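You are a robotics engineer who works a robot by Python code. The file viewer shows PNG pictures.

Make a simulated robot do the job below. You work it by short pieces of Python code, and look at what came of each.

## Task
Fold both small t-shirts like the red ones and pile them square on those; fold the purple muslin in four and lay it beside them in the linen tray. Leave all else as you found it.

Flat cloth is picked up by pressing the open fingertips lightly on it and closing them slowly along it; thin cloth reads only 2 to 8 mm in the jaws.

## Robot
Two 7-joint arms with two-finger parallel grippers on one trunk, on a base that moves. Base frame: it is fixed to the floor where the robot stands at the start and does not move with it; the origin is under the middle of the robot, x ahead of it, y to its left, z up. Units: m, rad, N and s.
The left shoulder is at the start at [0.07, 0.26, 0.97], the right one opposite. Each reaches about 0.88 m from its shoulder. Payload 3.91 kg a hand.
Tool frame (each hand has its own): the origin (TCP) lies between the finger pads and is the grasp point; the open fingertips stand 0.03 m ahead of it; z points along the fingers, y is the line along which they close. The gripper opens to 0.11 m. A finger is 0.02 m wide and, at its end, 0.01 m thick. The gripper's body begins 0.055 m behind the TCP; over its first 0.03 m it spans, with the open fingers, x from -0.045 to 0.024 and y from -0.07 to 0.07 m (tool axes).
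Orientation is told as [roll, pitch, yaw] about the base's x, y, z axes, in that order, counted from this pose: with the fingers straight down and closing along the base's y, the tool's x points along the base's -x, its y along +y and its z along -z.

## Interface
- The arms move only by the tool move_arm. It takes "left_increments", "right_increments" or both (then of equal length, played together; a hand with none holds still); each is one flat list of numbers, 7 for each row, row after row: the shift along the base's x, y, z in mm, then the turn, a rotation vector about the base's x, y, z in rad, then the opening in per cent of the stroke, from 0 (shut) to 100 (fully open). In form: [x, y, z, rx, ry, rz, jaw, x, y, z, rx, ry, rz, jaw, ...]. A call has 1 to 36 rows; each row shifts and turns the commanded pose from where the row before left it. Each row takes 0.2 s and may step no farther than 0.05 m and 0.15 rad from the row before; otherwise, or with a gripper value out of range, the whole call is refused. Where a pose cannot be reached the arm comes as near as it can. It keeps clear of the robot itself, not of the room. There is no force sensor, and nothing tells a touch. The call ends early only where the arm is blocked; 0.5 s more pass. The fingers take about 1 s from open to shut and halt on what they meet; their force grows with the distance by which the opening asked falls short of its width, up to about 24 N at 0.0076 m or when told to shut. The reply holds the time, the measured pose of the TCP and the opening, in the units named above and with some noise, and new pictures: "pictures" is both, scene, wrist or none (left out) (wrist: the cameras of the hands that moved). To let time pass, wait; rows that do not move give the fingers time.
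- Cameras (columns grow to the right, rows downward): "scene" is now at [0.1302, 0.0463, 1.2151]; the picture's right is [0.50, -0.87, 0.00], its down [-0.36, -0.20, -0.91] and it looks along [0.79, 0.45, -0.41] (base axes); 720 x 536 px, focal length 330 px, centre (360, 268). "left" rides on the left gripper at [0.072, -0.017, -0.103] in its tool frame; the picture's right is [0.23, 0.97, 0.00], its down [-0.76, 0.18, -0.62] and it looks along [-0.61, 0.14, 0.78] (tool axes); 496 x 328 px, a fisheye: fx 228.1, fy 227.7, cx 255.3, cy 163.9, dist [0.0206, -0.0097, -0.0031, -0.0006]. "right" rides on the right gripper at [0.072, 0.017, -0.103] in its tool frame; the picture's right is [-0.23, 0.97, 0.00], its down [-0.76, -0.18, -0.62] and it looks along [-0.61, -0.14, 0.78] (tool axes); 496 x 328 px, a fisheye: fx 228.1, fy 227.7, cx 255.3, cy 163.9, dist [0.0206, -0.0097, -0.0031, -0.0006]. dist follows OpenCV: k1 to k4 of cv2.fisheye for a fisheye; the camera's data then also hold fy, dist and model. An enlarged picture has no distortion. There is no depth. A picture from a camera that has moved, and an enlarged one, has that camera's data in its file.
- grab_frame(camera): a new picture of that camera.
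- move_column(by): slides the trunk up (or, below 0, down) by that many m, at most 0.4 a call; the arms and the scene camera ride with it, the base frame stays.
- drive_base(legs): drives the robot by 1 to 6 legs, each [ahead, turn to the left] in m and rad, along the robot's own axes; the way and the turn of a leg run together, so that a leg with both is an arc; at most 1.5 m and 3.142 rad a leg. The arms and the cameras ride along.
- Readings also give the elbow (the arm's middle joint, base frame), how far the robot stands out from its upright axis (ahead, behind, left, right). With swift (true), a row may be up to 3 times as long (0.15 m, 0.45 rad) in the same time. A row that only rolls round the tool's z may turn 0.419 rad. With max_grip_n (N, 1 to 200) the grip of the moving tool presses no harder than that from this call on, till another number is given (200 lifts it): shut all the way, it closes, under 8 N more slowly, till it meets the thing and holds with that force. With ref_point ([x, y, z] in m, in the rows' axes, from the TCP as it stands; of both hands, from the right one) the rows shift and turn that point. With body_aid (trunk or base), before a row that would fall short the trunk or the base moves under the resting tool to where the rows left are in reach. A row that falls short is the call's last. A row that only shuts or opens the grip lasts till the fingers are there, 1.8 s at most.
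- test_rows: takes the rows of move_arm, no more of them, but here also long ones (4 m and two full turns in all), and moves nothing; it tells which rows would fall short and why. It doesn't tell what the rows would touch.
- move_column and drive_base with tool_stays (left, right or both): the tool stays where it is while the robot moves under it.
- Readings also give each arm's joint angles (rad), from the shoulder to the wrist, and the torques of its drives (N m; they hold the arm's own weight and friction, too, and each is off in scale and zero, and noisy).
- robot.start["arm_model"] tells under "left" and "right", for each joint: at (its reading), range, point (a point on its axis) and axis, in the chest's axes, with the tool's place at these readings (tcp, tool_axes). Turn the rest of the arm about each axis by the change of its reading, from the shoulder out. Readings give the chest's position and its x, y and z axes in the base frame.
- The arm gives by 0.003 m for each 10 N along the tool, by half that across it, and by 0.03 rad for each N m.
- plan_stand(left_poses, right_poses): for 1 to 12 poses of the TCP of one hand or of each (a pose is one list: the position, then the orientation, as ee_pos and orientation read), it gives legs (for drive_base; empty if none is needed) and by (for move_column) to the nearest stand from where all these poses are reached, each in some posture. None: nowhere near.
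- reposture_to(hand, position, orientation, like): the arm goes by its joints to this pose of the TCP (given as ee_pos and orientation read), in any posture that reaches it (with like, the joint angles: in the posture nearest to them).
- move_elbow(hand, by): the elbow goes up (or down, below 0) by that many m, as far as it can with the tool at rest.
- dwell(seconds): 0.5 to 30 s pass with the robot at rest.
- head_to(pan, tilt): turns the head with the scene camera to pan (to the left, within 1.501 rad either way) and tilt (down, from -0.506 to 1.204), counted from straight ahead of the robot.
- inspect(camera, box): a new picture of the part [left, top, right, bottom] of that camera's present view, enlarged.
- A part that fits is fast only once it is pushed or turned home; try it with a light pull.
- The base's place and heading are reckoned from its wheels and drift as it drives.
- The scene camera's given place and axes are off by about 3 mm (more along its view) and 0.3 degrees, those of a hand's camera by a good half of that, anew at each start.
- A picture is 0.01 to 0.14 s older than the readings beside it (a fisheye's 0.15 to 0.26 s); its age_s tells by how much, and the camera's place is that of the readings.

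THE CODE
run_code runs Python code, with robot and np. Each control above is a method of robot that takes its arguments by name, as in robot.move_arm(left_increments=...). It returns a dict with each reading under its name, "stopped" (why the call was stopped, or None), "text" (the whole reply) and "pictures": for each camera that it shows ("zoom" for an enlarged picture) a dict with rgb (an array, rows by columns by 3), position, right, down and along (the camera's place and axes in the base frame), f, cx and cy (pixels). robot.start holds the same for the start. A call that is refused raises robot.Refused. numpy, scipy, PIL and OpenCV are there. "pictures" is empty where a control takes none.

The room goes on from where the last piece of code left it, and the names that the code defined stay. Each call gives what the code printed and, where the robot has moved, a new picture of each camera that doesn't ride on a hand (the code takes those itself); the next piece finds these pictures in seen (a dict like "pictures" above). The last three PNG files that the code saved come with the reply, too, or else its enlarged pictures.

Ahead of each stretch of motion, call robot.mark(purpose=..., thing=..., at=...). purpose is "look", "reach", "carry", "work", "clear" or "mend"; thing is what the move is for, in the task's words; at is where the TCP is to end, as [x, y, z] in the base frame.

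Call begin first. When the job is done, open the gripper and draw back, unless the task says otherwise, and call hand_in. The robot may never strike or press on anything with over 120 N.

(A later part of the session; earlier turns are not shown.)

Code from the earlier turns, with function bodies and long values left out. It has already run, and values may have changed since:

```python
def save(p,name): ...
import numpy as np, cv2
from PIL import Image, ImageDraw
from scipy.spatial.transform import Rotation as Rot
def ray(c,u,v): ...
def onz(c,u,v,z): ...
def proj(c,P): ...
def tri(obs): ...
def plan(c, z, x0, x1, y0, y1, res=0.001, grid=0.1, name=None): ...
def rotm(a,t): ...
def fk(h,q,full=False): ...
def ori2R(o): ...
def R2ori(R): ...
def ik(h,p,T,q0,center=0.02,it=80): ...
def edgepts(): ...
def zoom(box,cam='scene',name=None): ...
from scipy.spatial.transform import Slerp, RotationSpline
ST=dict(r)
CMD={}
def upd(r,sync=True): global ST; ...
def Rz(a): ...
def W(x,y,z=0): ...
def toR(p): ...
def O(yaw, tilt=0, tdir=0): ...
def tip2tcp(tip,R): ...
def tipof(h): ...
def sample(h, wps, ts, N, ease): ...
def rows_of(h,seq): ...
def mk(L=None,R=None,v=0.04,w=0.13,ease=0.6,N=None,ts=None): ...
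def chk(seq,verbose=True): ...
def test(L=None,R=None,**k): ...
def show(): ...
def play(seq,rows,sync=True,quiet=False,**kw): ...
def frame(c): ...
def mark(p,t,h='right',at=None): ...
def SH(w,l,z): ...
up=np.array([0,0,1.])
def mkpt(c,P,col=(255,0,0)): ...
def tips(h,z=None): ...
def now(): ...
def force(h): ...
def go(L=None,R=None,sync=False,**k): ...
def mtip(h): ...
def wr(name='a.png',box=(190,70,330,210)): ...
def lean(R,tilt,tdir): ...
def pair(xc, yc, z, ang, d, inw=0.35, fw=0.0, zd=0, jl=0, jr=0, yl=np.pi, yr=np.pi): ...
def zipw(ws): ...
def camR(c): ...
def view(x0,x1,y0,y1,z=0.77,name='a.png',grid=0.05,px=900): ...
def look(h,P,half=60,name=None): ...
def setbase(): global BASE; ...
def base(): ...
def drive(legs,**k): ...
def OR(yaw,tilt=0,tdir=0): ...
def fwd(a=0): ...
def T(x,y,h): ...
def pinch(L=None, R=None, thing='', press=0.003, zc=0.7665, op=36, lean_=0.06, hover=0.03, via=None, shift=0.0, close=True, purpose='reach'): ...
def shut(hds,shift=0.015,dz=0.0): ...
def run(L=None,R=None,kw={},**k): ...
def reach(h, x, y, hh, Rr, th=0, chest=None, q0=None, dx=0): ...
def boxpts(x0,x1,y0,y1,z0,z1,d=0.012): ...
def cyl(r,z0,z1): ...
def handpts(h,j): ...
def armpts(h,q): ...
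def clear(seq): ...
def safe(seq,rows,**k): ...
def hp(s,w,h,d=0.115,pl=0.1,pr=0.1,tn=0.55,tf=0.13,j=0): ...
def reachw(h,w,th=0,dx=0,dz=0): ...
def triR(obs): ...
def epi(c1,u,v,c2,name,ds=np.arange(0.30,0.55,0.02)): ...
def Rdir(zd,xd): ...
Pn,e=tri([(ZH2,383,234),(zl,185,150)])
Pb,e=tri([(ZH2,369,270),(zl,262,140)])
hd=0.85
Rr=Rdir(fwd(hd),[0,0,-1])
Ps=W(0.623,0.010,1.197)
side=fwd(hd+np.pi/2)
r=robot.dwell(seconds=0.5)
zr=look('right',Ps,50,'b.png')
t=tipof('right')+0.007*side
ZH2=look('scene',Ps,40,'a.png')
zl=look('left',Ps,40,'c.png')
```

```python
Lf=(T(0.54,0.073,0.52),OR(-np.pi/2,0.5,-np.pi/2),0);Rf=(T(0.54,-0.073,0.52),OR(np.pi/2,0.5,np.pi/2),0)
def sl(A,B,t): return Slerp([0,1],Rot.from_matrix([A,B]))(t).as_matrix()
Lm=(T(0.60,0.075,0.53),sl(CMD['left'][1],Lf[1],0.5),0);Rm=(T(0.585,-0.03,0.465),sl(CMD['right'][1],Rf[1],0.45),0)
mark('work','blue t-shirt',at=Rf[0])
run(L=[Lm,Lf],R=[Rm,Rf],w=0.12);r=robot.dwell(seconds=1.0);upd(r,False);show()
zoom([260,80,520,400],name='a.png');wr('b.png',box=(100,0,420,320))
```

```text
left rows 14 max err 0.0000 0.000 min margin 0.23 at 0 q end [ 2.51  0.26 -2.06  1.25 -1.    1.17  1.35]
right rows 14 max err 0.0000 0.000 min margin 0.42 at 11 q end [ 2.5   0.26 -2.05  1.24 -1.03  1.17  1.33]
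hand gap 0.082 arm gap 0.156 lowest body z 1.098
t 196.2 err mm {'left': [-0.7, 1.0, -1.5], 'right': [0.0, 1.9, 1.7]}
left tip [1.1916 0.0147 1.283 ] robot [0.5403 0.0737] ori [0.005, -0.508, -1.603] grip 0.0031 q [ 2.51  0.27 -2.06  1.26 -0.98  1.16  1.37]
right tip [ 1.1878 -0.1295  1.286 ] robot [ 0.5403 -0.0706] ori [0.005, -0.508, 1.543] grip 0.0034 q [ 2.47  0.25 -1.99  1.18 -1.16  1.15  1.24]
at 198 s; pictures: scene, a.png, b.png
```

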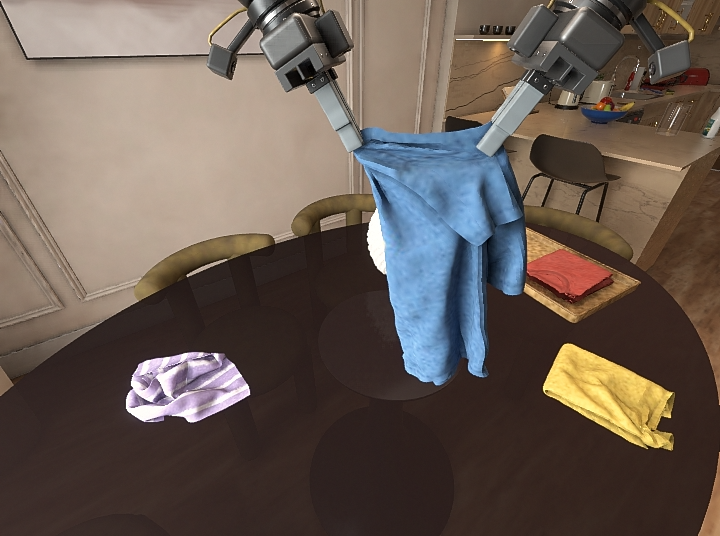

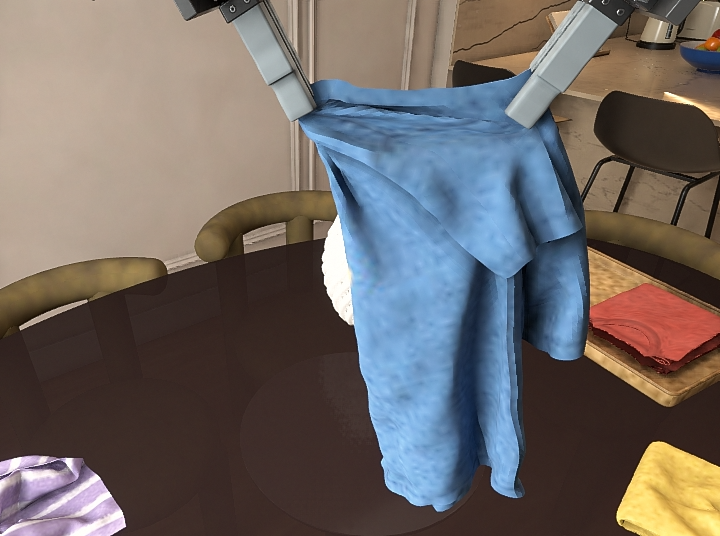

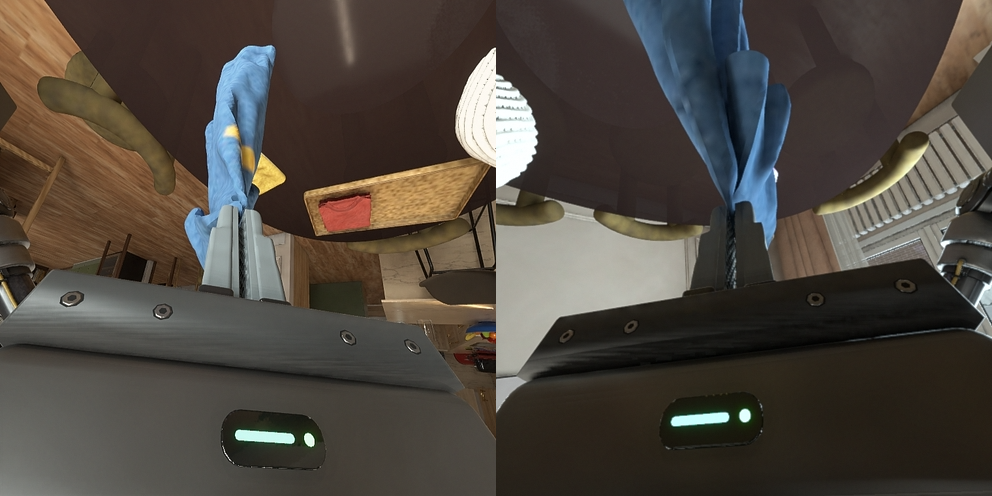

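```python
zoom([420,100,540,250],name='a.png');zoom([340,100,460,190],name='b.png')
a=zoom([190,70,330,210],'right');b=look('left',tipof('right'),30);Image.fromarray(np.hstack([a['rgb'],b['rgb']])).save('c.png')
```

```text
at 198 s; pictures: a.png, b.png, c.png
```

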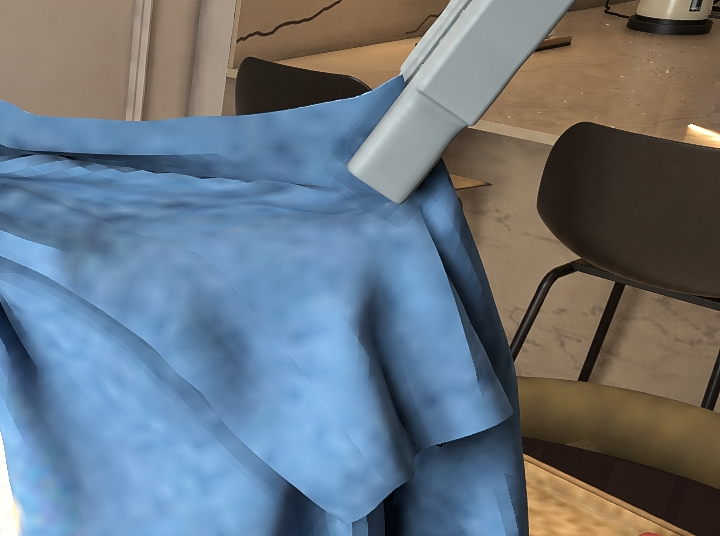

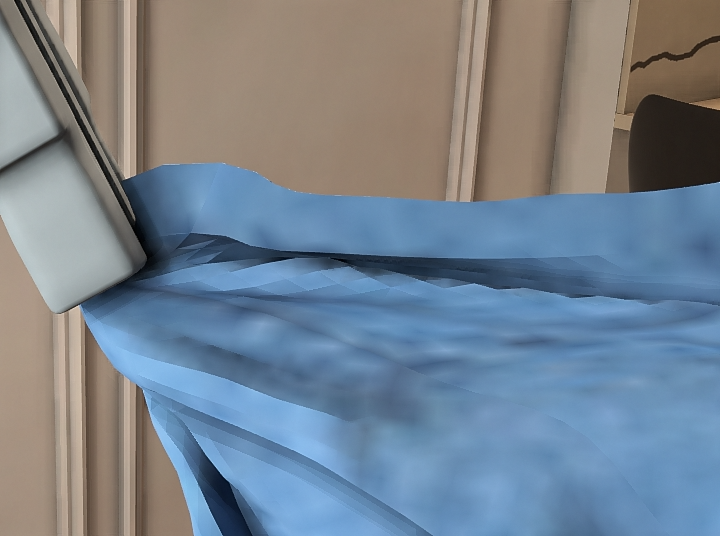

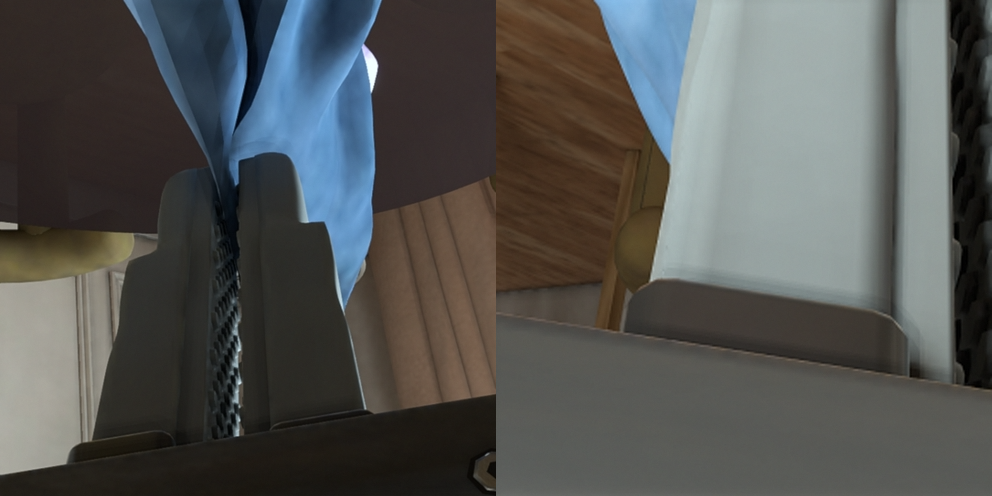

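```python
mark('mend','blue t-shirt',at=T(0.54,-0.088,0.52))
run(R=[(T(0.54,-0.088,0.522),OR(np.pi/2,0.5,np.pi/2),0)],N=3,kw={'max_grip_n':5});r=robot.dwell(seconds=0.8);upd(r,False);show()
zoom([260,80,540,400],name='a.png');
```

```text
right rows 3 max err 0.0000 0.000 min margin 0.40 at 0 q end [ 2.52  0.28 -2.08  1.25 -1.02  1.19  1.31]
hand gap 0.133 arm gap 0.205 lowest body z 1.339
t 199.1 err mm {'right': [0.8, 3.0, 0.9]}
left tip [1.1902 0.0143 1.2841] robot [0.5389 0.0732] ori [0.003, -0.51, -1.609] grip 0.0025 q [ 2.51  0.27 -2.06  1.25 -0.97  1.17  1.36]
right tip [ 1.1876 -0.1436  1.2871] robot [ 0.5406 -0.0847] ori [0.003, -0.508, 1.543] grip 0.0034 q [ 2.48  0.27 -2.01  1.19 -1.16  1.16  1.21]
at 201 s; pictures: scene, a.png
```

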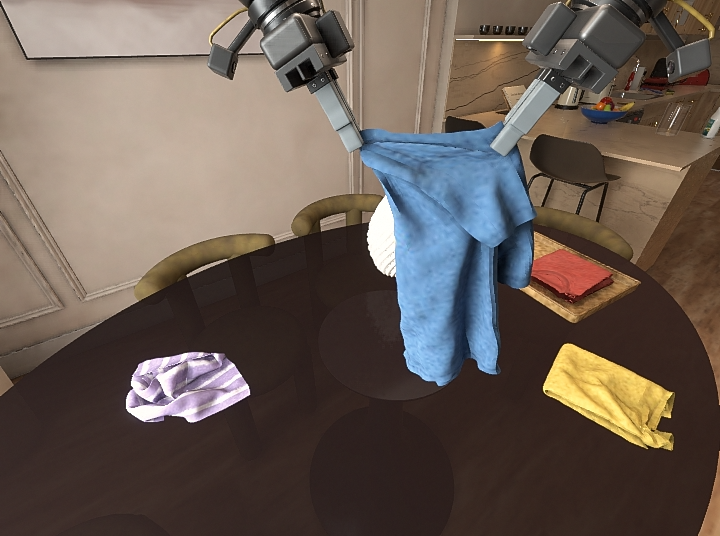

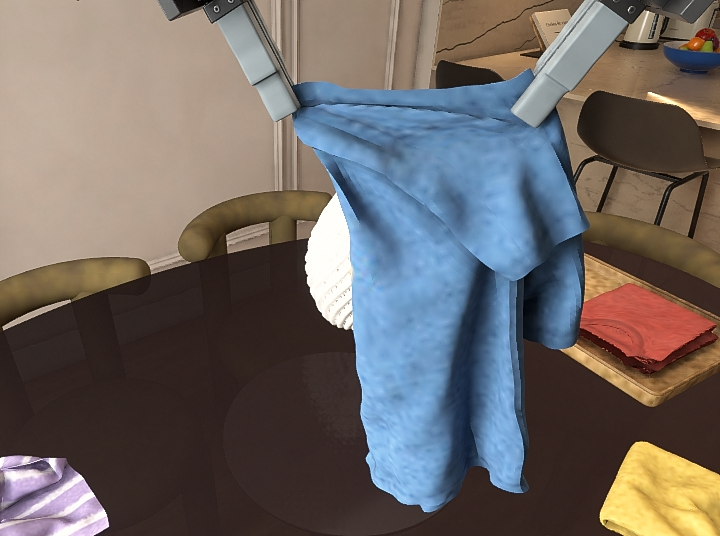

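```python
def pr2(x,h,fw,d=0.135,yc=0.0,inw=0.5,j=0):
    return (T(x,yc+d/2,h),lean(OR(-np.pi/2,inw,-np.pi/2),fw,base()[1]),j),(T(x,yc-d/2,h),lean(OR(np.pi/2,inw,np.pi/2),fw,base()[1]),j)
ws=[pr2(0.52,0.52,0.0,0.138),pr2(0.33,0.47,-0.35)]
mark('work','blue t-shirt',at=T(0.72,-0.07,0.05))
run(**zipw(ws),v=0.03,ease=0.7,kw={'max_grip_n':200});show()
zoom([220,100,620,530],name='a.png');
```

```text
left rows 8 max err 0.0000 0.000 min margin 0.44 at 3 q end [ 2.3   0.59 -1.46  1.99 -0.94  1.05  2.14]
right rows 8 max err 0.0000 0.000 min margin 0.39 at 0 q end [ 2.3   0.59 -1.46  1.99 -0.94  1.05  2.15]
hand gap 0.115 arm gap 0.188 lowest body z 1.269
t 202.8 err mm {'left': [-0.7, 3.7, -0.6], 'right': [0.7, -1.6, -0.9]}
left tip [0.9806 0.0177 1.2334] robot [0.3293 0.071 ] ori [-0.393, -0.473, -1.407] grip 0.002 q [ 2.32  0.61 -1.48  2.   -0.91  1.05  2.15]
right tip [ 0.9783 -0.1224  1.233 ] robot [ 0.3307 -0.0691] ori [0.394, -0.464, 1.356] grip 0.0033 q [ 2.24  0.58 -1.35  1.97 -1.07  1.03  2.1 ]
at 204 s; pictures: scene, a.png
```

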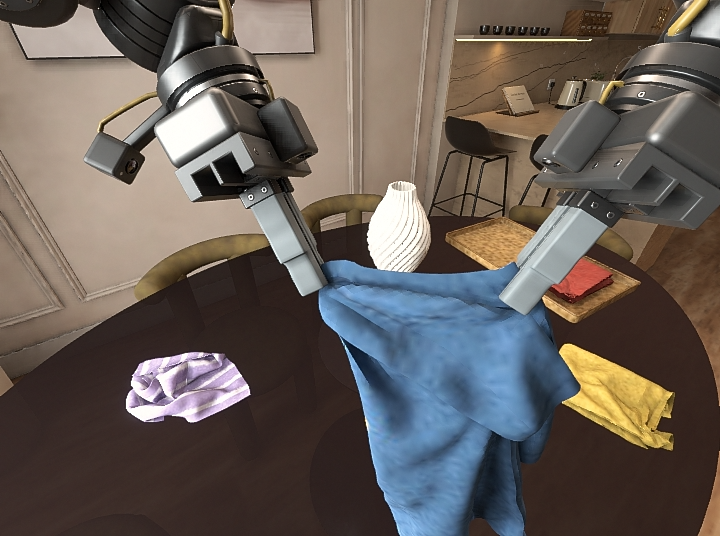

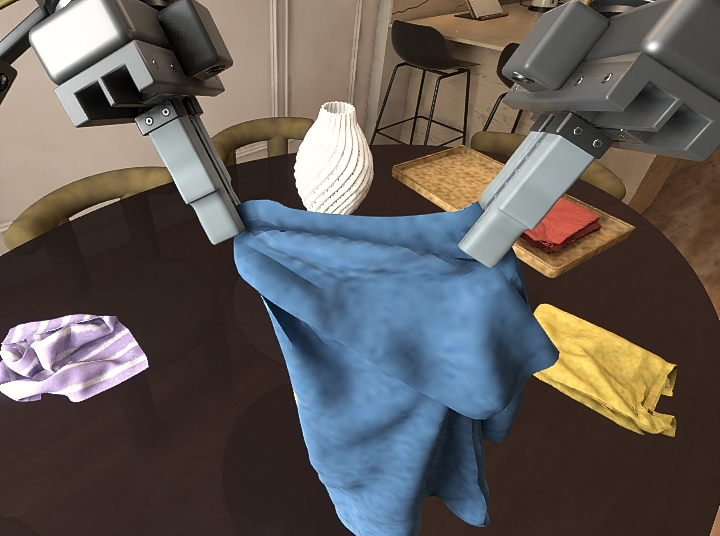

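```python
ws=[pr2(0.335,0.43,-0.33,0.13),pr2(0.385,0.38,-0.25,0.13),pr2(0.55,0.22,0.0,0.13),pr2(0.70,0.07,0.2,0.13),pr2(0.73,0.025,0.28,0.13)]
run(**zipw(ws),v=0.035,ease=0.4);show()
r=robot.head_to(pan=0.0,tilt=0.95);upd(r,False)
V=view(0.22,0.82,-0.3,0.3,name='b.png')
```

```text
left rows 18 max err 0.0000 0.000 min margin 0.43 at 1 q end [ 1.43  0.18 -1.77  0.8  -0.78  0.29  0.66]
right rows 18 max err 0.0000 0.000 min margin 0.44 at 1 q end [ 1.43  0.18 -1.78  0.8  -0.78  0.29  0.66]
hand gap 0.112 arm gap 0.186 lowest body z 0.830
t 209.0 err mm {'left': [0.6, 3.2, 2.4], 'right': [0.9, 0.6, 0.6]}
left tip [1.3816 0.0042 0.7914] robot [0.7305 0.0683] ori [0.317, -0.478, -1.746] grip 0.002 q [ 1.52  0.17 -2.08  0.88 -0.53  0.4   0.92]
right tip [ 1.3784 -0.1286  0.7896] robot [ 0.7308 -0.0645] ori [-0.314, -0.477, 1.695] grip 0.0033 q [ 1.49  0.17 -1.99  0.85 -0.62  0.38  0.84]
at 210 s; pictures: scene, b.png
```

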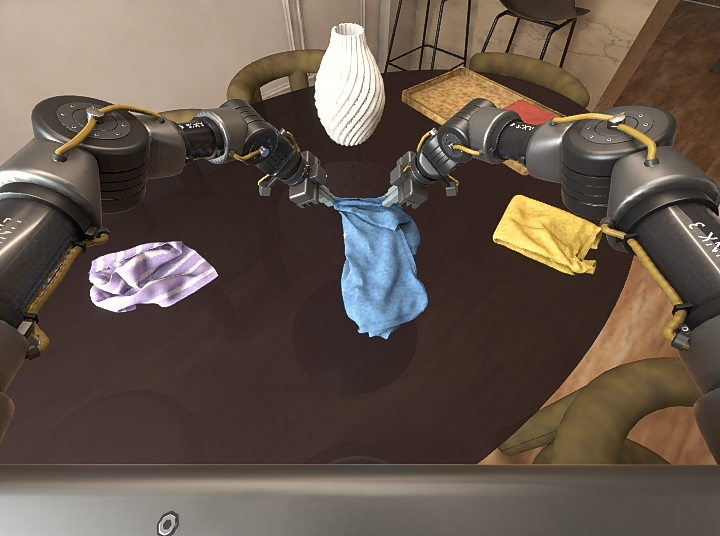

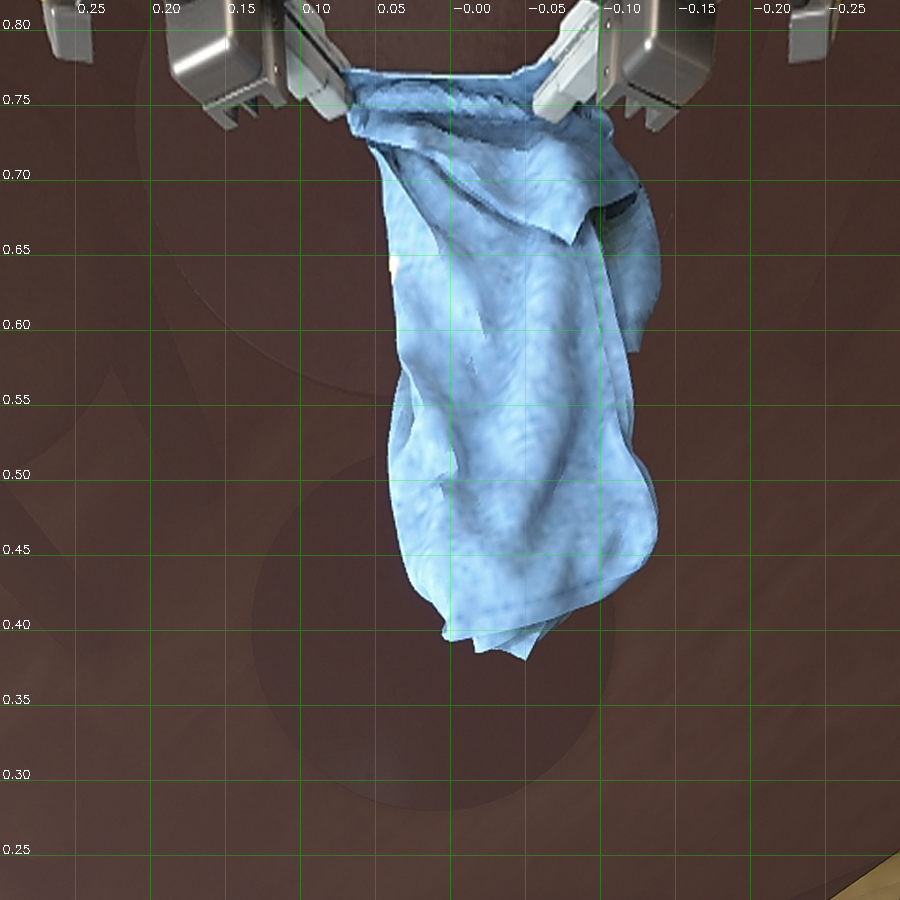

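```python
ws=[pr2(0.732,0.03,0.28,0.135,j=25),pr2(0.72,0.08,0.25,0.2,j=35)]
L=[ws[0][0],ws[1][0],(T(0.60,0.20,0.17),OR(-np.pi/2-0.3,0.2,-1.0),45)];R=[ws[0][1],ws[1][1],(T(0.56,-0.25,0.17),OR(np.pi/2+0.3,0.1,1.0),45)]
mark('clear','blue t-shirt',at=R[-1][0])
run(L,R,ts=[0,2,4,9],ease=0.2);show()
V=view(0.33,0.83,-0.25,0.15,z=0.78,name='b.png');ZS=zoom([320,180,450,350],name='a.png')
a=look('right',T(0.65,-0.1,0.02),50);b=look('left',T(0.65,-0.05,0.02),50);Image.fromarray(np.hstack([a['rgb'],b['rgb']])).save('c.png')
```

```text
left rows 10 max err 0.0000 0.000 min margin 0.36 at 9 q end [ 1.92  0.49 -1.99  1.59 -1.11  0.28  0.83]
right rows 10 max err 0.0000 0.000 min margin 0.31 at 9 q end [ 2.    0.57 -2.07  1.72 -1.15  0.3   0.85]
hand gap 0.113 arm gap 0.187 lowest body z 0.831
t 213.9 err mm {'left': [0.4, -0.6, 0.4], 'right': [-0.8, -1.0, 0.3]}
left tip [1.255  0.1385 0.9344] robot [0.6003 0.1992] ori [0.152, -0.135, -1.906] grip 0.0491 q [ 2.02  0.45 -2.18  1.62 -0.94  0.36  0.9 ]
right tip [ 1.2018 -0.3104  0.9344] robot [ 0.5592 -0.251 ] ori [-0.076, -0.067, 1.843] grip 0.0494 q [ 2.04  0.56 -2.14  1.73 -1.1   0.32  0.86]
at 214 s; pictures: scene, b.png, a.png, c.png
```

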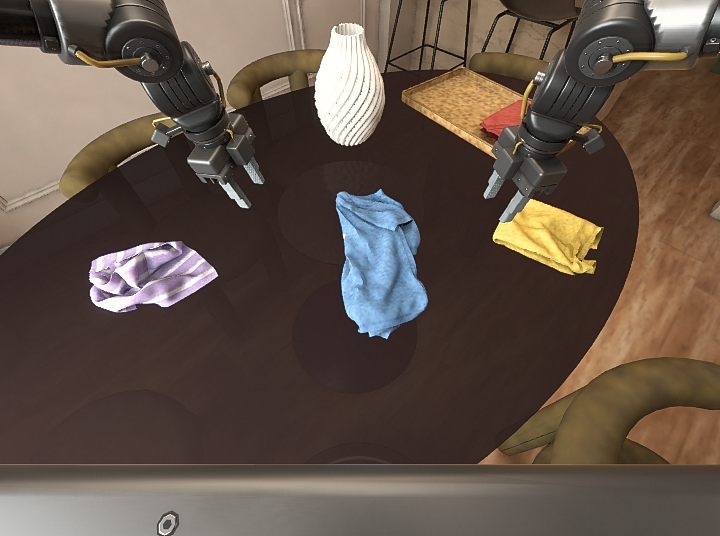

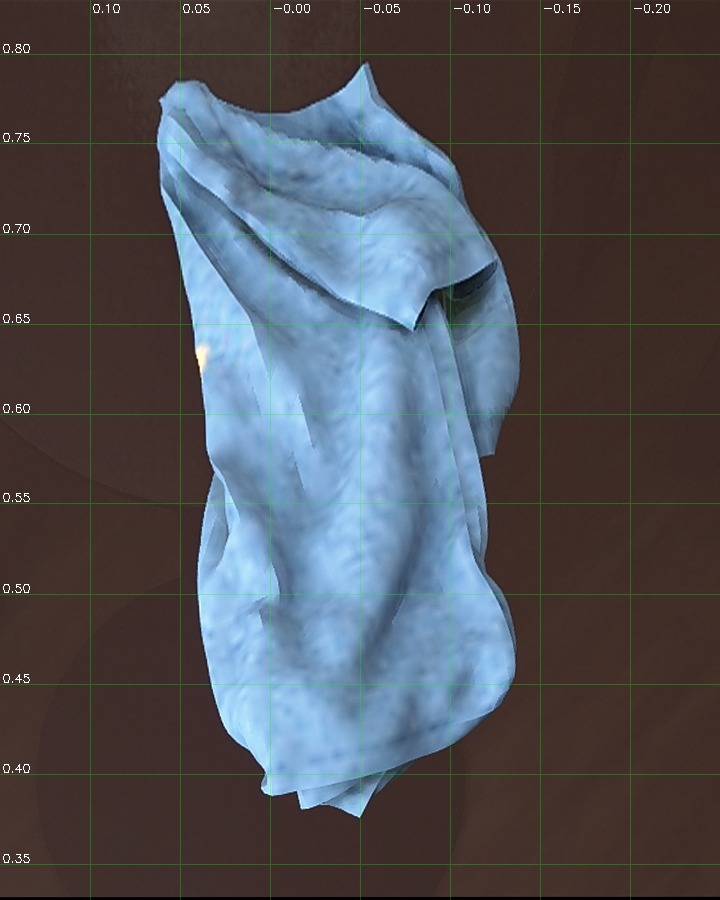

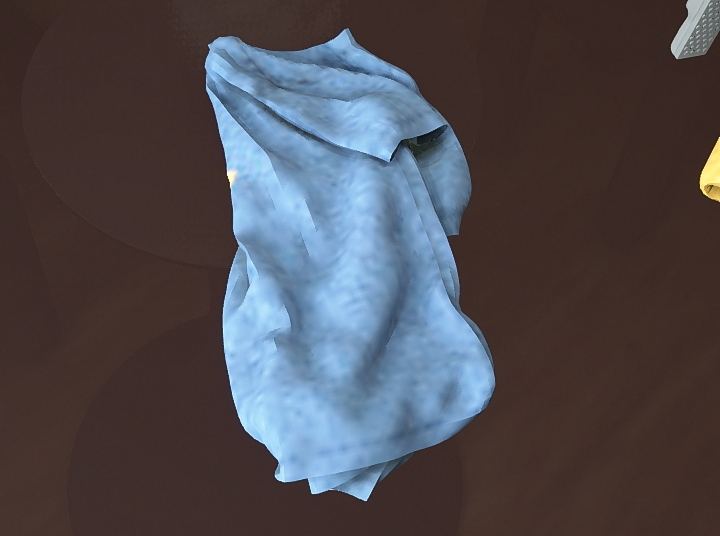

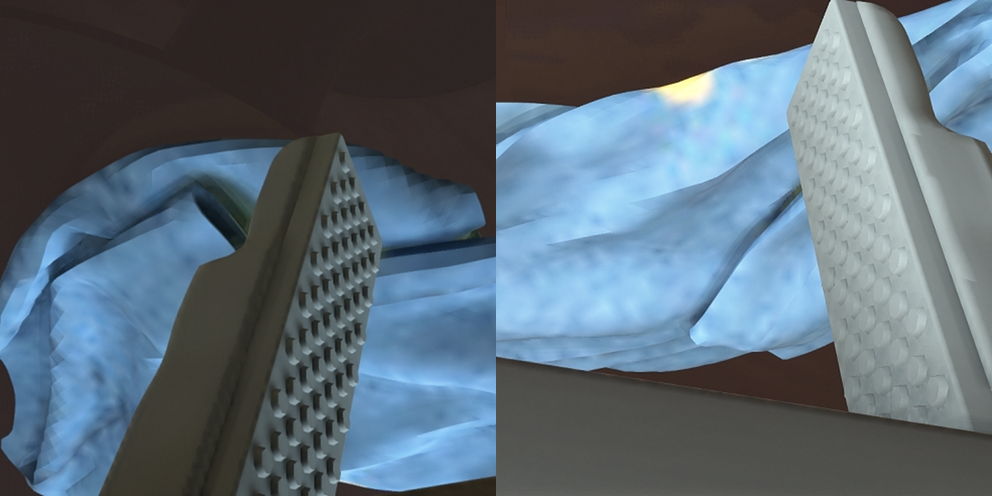

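```python
print('Ltop',*triR([(ZS,447,126),(a,195,195)]));print('Lbot',*triR([(ZS,391,162),(b,197,342)]));print('Rtop',*triR([(ZS,458,234),(a,478,188)]))
for th in(0,-0.15,-0.3):
    print(th,[reachw('left',(T(0.672,-0.105,0.025),OR(-np.pi/2-0.5,t,-0.6)),th) for t in(0.2,0.35,0.5)],[reachw('right',(T(0.595,-0.125,0.003),OR(np.pi,t,0)),th) for t in(0,0.2)])
```

```text
Ltop [ 0.6734 -0.1256  0.7868] [0.0022, 0.0022]
Lbot [ 0.6252 -0.0786  0.806 ] [0.0023, 0.0023]
Rtop [ 0.5793 -0.1276  0.773 ] [0.0035, 0.0035]
0 ['    -     ', '0.05 e0.56', '0.24 e0.89'] ['0.36 e1.24', '0.39 e1.47']
-0.15 ['0.18 e0.63', '0.37 e0.96', '0.48 e1.18'] ['0.28 e0.94', '0.38 e1.25']
-0.3 ['0.39 e1.02', '0.46 e1.24', '0.53 e1.41'] ['    -     ', '0.19 e0.96']
at 214 s; pictures: none, as the robot has not moved
```

```python
Rg=OR(-0.77,0.5,-0.77)
mark('reach','blue t-shirt',at=T(0.665,-0.103,0.045))
run(L=[(T(0.645,-0.07,0.09),Rg,40),(T(0.664,-0.104,0.022),Rg,40)],ease=0.8,v=0.035);show()
zoom((160,50,360,250),'left','a.png');look('right',T(0.66,-0.1,0.02),35,'b.png');
```

```text
left rows 14 max err 0.0000 0.000 min margin 0.29 at 13 q end [ 1.37 -0.11 -1.63  0.92 -0.93 -0.24  1.73]
hand gap 0.099 arm gap 0.120 lowest body z 0.841
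t 217.7 err mm {'left': [-1.5, 0.1, 0.5]}
left tip [ 1.309  -0.1662  0.7865] robot [ 0.6625 -0.1039] ori [-0.002, -0.499, -0.791] grip 0.0443 q [ 1.5  -0.14 -1.95  0.98 -0.76 -0.06  1.98]
right tip [ 1.2015 -0.3106  0.9345] robot [ 0.5589 -0.2512] ori [-0.076, -0.067, 1.843] grip 0.0494 q [ 2.03  0.56 -2.14  1.73 -1.09  0.32  0.86]
at 218 s; pictures: scene, a.png, b.png
```

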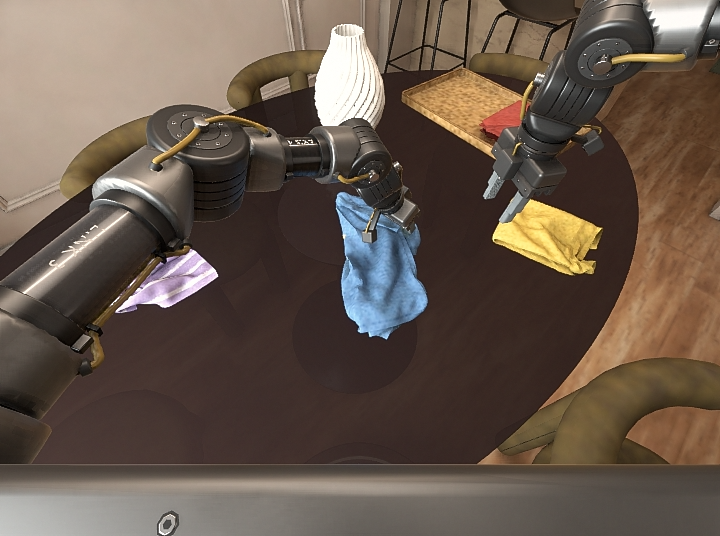

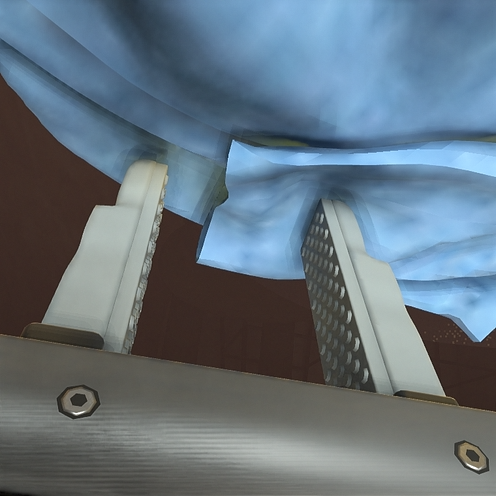

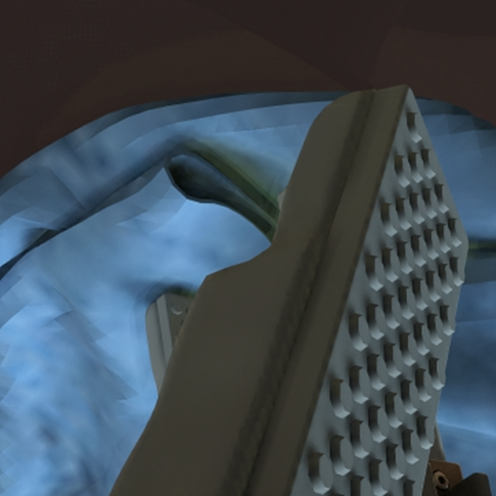

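```python
t=tipof('left')+0.006*fwd(-0.77);d=0.015*fwd(0.8)
go(L=[(t,Rg,34),(t+d-0.001*up,Rg,0),(t+d+0.001*up,Rg,0)],ts=[0,1,4,5],ease=0);show()
zoom((160,50,360,250),'left','a.png')
assert ST['left_grip_width']>0.0022
mark('work','blue t-shirt',at=T(0.66,0.0,0.13))
run(L=[(T(0.675,-0.08,0.07),Rg,0),(T(0.675,0.01,0.135),OR(-1.0,0.5,-1.0),0)],v=0.03);show()
zoom([280,150,470,350],name='b.png');
```

```text
t 219.2 err mm {'left': [0.2, 2.0, -0.5]}
left tip [ 1.3258 -0.1581  0.7865] robot [ 0.6791 -0.0954] ori [0.003, -0.503, -0.794] grip 0.0046 q [ 1.49 -0.15 -1.96  0.9  -0.76 -0.01  1.93]
right tip [ 1.2015 -0.3106  0.9344] robot [ 0.5589 -0.2512] ori [-0.076, -0.067, 1.843] grip 0.0494 q [ 2.03  0.56 -2.14  1.73 -1.09  0.32  0.86]
left rows 6 max err 0.0000 0.000 min margin 0.30 at 0 q end [ 1.63  0.21 -1.69  1.24 -0.98  0.06  1.64]
hand gap 0.106 arm gap 0.129 lowest body z 0.860
t 220.9 err mm {'left': [-2.7, 1.5, -1.4]}
left tip [ 1.3219 -0.0511  0.8976] robot [0.6723 0.0115] ori [0.002, -0.5, -1.027] grip 0.0046 q [ 1.72  0.2  -1.91  1.29 -0.81  0.15  1.76]
right tip [ 1.2017 -0.3107  0.9343] robot [ 0.5591 -0.2513] ori [-0.076, -0.067, 1.841] grip 0.0494 q [ 2.04  0.56 -2.14  1.73 -1.1   0.32  0.86]
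at 221 s; pictures: scene, a.png, b.png
```

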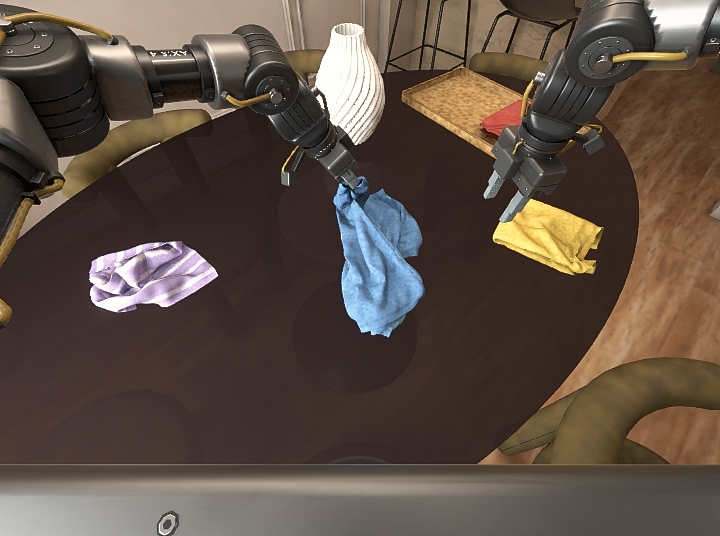

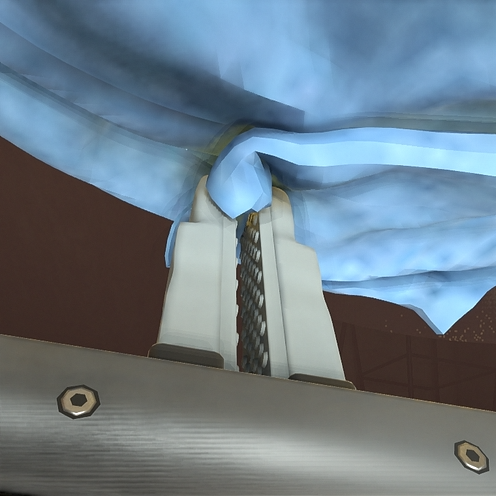

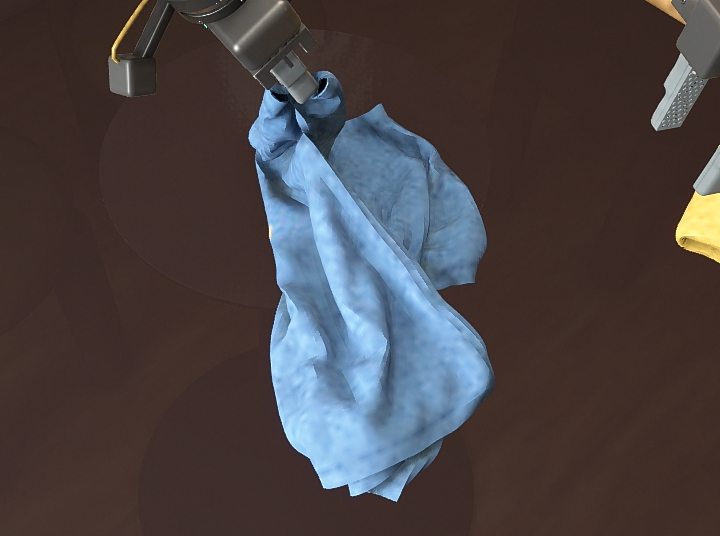

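```python
V=view(0.5,0.8,-0.22,0.04,z=0.773,name='b.png',grid=0.02)
```

```text
at 221 s; pictures: b.png
```

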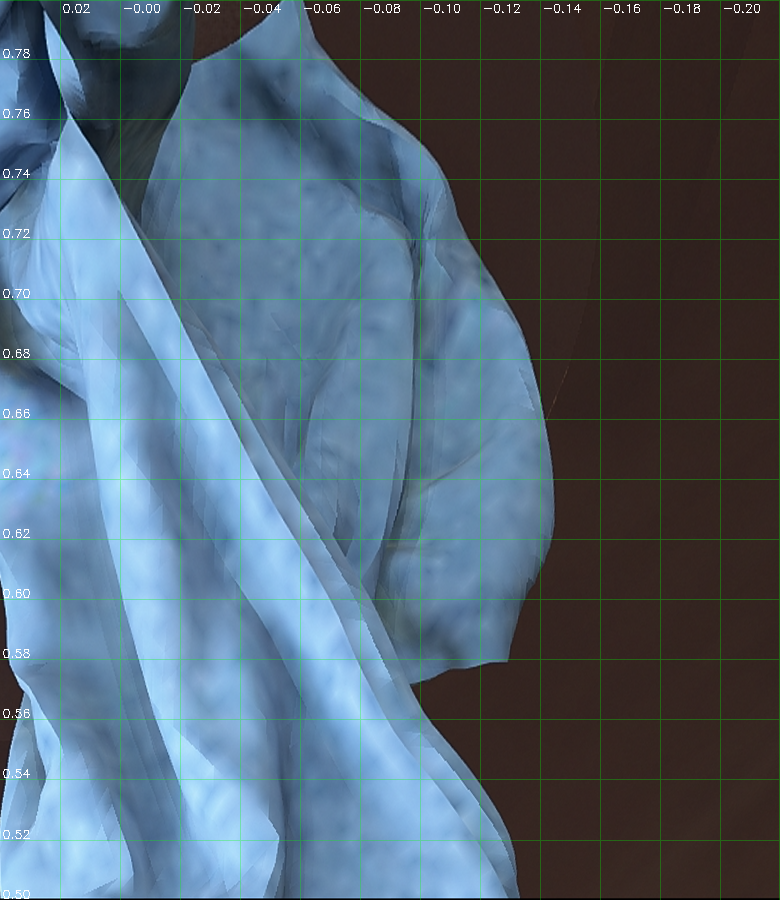

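```python
hd=np.pi/2-0.25
Rg=lean(OR(np.pi-0.25),0.08,hd+base()[1])
mark('reach','blue t-shirt',at=T(0.598,-0.122,0.03))
run(R=[(T(0.595,-0.135,0.06),Rg,37),(T(0.598,-0.122,0.0005),Rg,37)],L=[(T(0.672,0.06,0.15),OR(-1.15,0.5,-1.15),0),(T(0.67,0.075,0.15),OR(-1.2,0.5,-1.2),0)],ease=0.8,v=0.035);show()
zoom((160,50,360,250),'right','a.png');
```

```text
left rows 12 max err 0.0000 0.000 min margin 0.51 at 11 q end [ 1.69  0.35 -1.77  1.27 -0.96  0.27  1.4 ]
right rows 12 max err 0.0000 0.000 min margin 0.36 at 0 q end [ 1.59  0.2  -2.03  1.28 -1.06  0.16 -0.2 ]
hand gap 0.119 arm gap 0.149 lowest body z 0.844
t 224.1 err mm {'left': [-0.3, 1.1, -1.5], 'right': [-0.8, -1.1, 3.1]}
left tip [1.3211 0.0135 0.9125] robot [0.6698 0.076 ] ori [0.001, -0.503, -1.227] grip 0.0045 q [ 1.76  0.33 -1.94  1.3  -0.8   0.34  1.49]
right tip [ 1.2433 -0.1836  0.7676] robot [ 0.5973 -0.1231] ori [-0.081, 0.0, 2.865] grip 0.0416 q [ 1.66  0.17 -2.19  1.32 -0.92  0.24 -0.11]
at 224 s; pictures: scene, a.png
```

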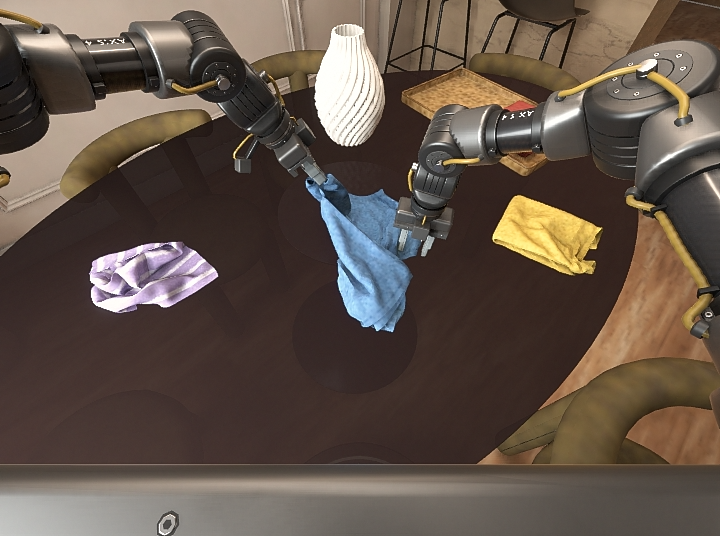

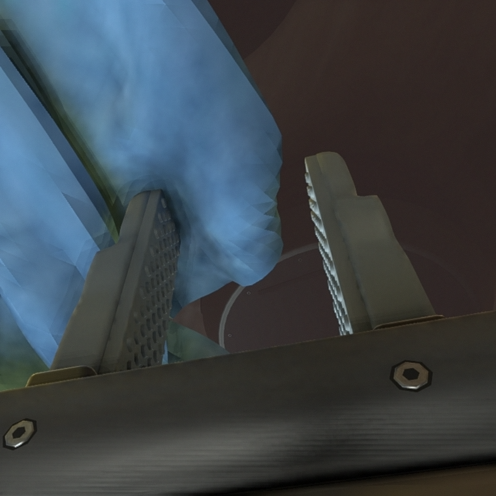

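```python
shut({'right':hd},0.014,0.001)
assert ST['right_grip_width']>0.0022
L=[(T(0.66,0.11,0.19),OR(-1.3,0.5,-1.3),0),(T(0.58,0.19,0.33),OR(-1.5,0.65,-1.5),0),(T(0.50,0.215,0.43),OR(-np.pi/2,0.7,-np.pi/2),0)]
R=[(T(0.62,-0.16,0.09),OR(np.pi+0.25,0.1,1.5),0),(T(0.58,-0.20,0.30),OR(np.pi+1.0,0.4,1.5),0),(T(0.50,-0.215,0.43),OR(np.pi+1.5,0.55,np.pi/2),0)]
mark('work','blue t-shirt',at=R[-1][0])
run(L,R,v=0.035,ease=0.6);r=robot.head_to(pan=0.0,tilt=0.75);upd(r,False);show()
wr('b.png',box=(100,0,420,320))
```

```text
t 226.1 err mm {'right': [-0.7, 1.1, 2.8]}
left tip [1.321  0.0136 0.9125] robot [0.6697 0.0761] ori [0.001, -0.503, -1.227] grip 0.0045 q [ 1.76  0.34 -1.94  1.31 -0.8   0.33  1.49]
right tip [ 1.2474 -0.1677  0.7685] robot [ 0.6009 -0.1072] ori [-0.087, 0.005, 2.866] grip 0.0039 q [ 1.66  0.14 -2.18  1.29 -0.92  0.25 -0.11]
left rows 17 max err 0.0000 0.000 min margin 0.40 at 16 q end [ 2.32  0.84 -1.83  1.7  -1.07  0.92  1.26]
right rows 17 max err 0.0000 0.000 min margin 0.37 at 16 q end [ 2.43  0.73 -1.98  1.68 -1.1   0.94 -1.84]
hand gap 0.129 arm gap 0.150 lowest body z 0.853
t 230.0 err mm {'left': [-0.3, 1.1, -0.4], 'right': [-0.2, -0.2, 1.7]}
left tip [1.1551 0.1587 1.1933] robot [0.4999 0.2167] ori [0.0, -0.697, -1.597] grip 0.004 q [ 2.33  0.84 -1.86  1.7  -1.05  0.92  1.26]
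right tip [ 1.1437 -0.2735  1.1951] robot [ 0.5002 -0.2156] ori [-0.046, 0.547, -1.684] grip 0.004 q [ 2.52  0.71 -2.14  1.7  -0.94  0.98 -1.78]
at 232 s; pictures: scene, b.png
```

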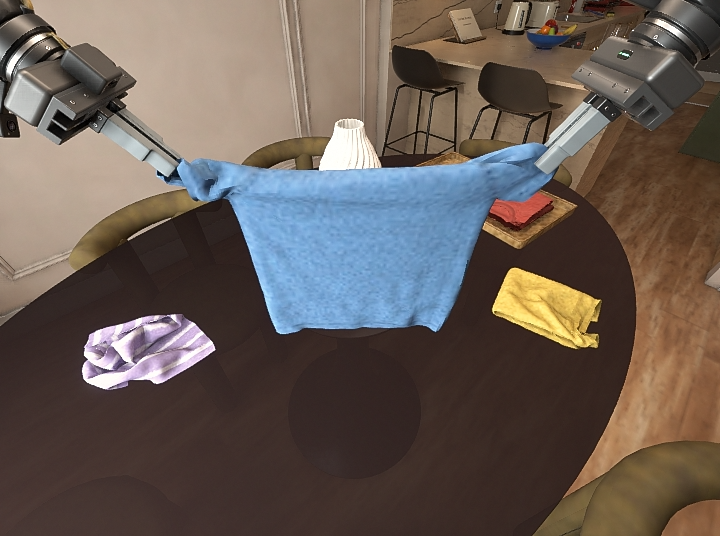

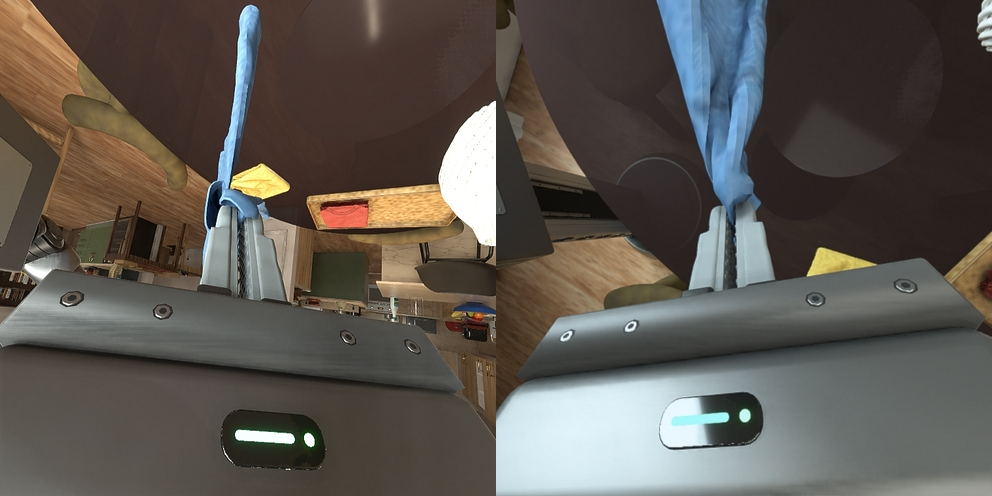

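```python
ZA=zoom([150,120,570,350],name='a.png');ZB=zoom([260,280,460,350],name='b.png')
a=zoom([215,0,315,160],'left');b=zoom([170,0,330,160],'right');Image.fromarray(np.hstack([a['rgb'],b['rgb']])).save('c.png')
def onx(c,u,v,x):
    o,d=ray(camR(c),u,v);return o+d*(x-o[0])/d[0]
s=frame('scene');print([onx(s,u,v,0.5) for u,v in((278,333),(437,331),(228,199),(495,197),(360,168))])
```

```text
[array([0.5   , 0.1544, 0.8655]), array([ 0.5   , -0.1424,  0.8719]), array([0.5   , 0.1694, 1.153 ]), array([ 0.5   , -0.1708,  1.156 ]), array([0.5   , 0.0008, 1.1952])]
at 232 s; pictures: a.png, b.png, c.png
```

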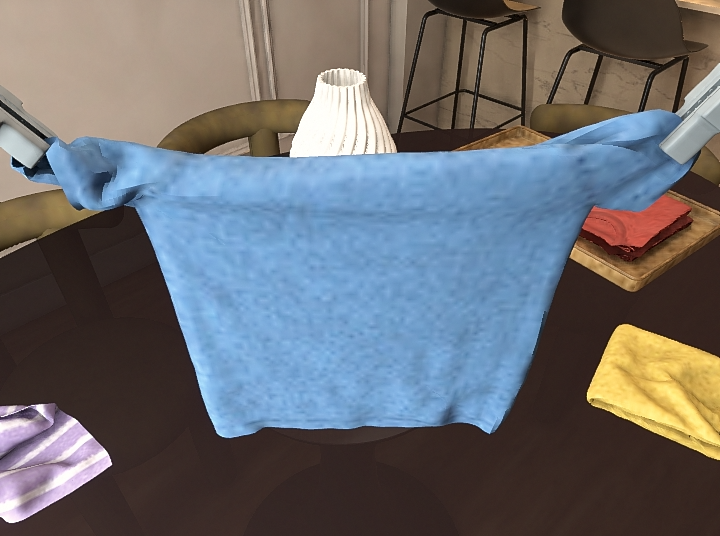

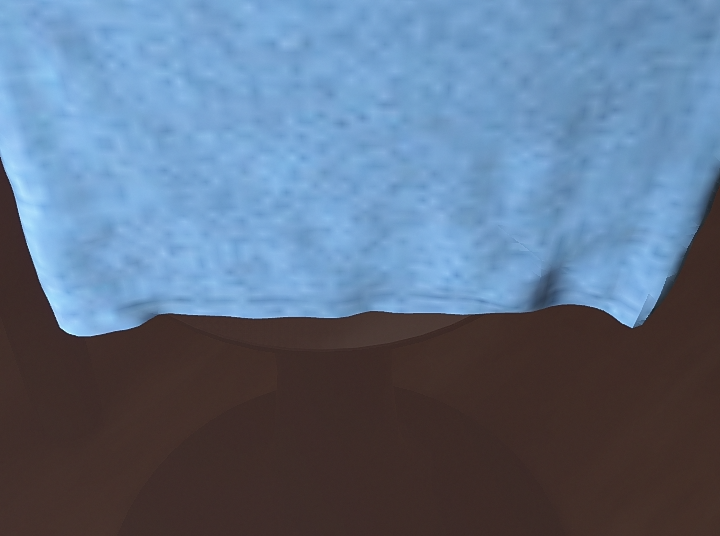

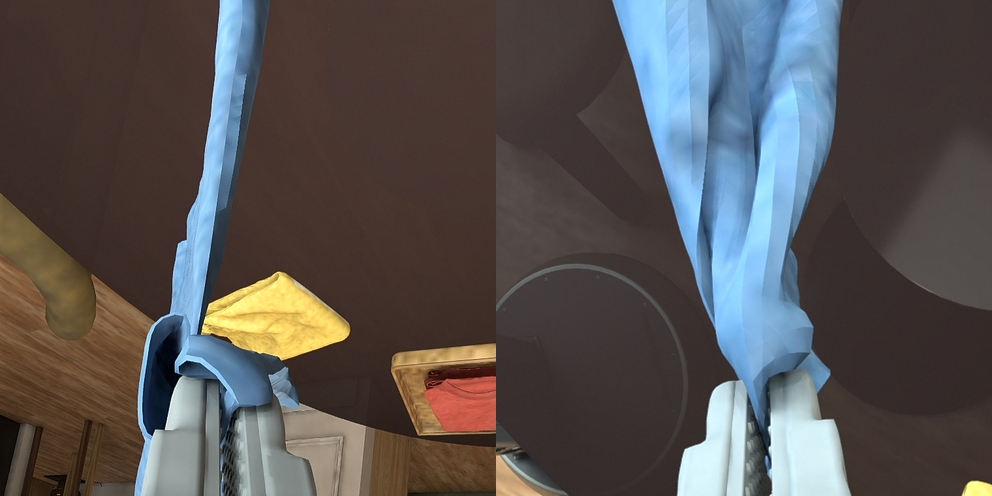

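```python
def pc(x,h,fw,yl=-np.pi/2,yr=np.pi+1.5,inw=0.6,d=0.43,j=0):
    return (T(x,d/2,h),lean(OR(yl,inw,-np.pi/2),fw,base()[1]),j),(T(x,-d/2,h),lean(OR(yr,inw,np.pi/2),fw,base()[1]),j)
ws=[pc(0.385,0.375,-0.1),pc(0.385,0.33,-0.1),pc(0.44,0.275,0.0),pc(0.60,0.13,0.1),pc(0.70,0.03,0.2)]
mark('work','blue t-shirt',at=ws[-1][1][0])
run(**zipw(ws),v=0.03,ease=0.5);show()
r=robot.head_to(pan=0.0,tilt=0.95);upd(r,False)
V=view(0.25,0.85,-0.3,0.3,name='b.png')
```

```text
left rows 21 max err 0.0000 0.000 min margin 0.27 at 6 q end [ 1.42  0.49 -1.76  0.89 -0.84  0.51  0.5 ]
right rows 21 max err 0.0000 0.000 min margin 0.27 at 6 q end [ 1.48  0.49 -1.93  0.95 -0.67  0.57 -2.43]
hand gap 0.413 arm gap 0.390 lowest body z 0.825
t 236.7 err mm {'left': [-0.4, 4.0, -0.9], 'right': [0.1, 2.7, -1.0]}
left tip [1.3546 0.1555 0.7932] robot [0.6994 0.2189] ori [0.239, -0.59, -1.733] grip 0.0038 q [ 1.52  0.49 -2.06  0.97 -0.54  0.62  0.74]
right tip [ 1.3434 -0.2754  0.793 ] robot [ 0.6998 -0.2122] ori [0.185, 0.605, -1.551] grip 0.004 q [ 1.56  0.47 -2.18  1.   -0.42  0.64 -2.22]
at 238 s; pictures: scene, b.png
```

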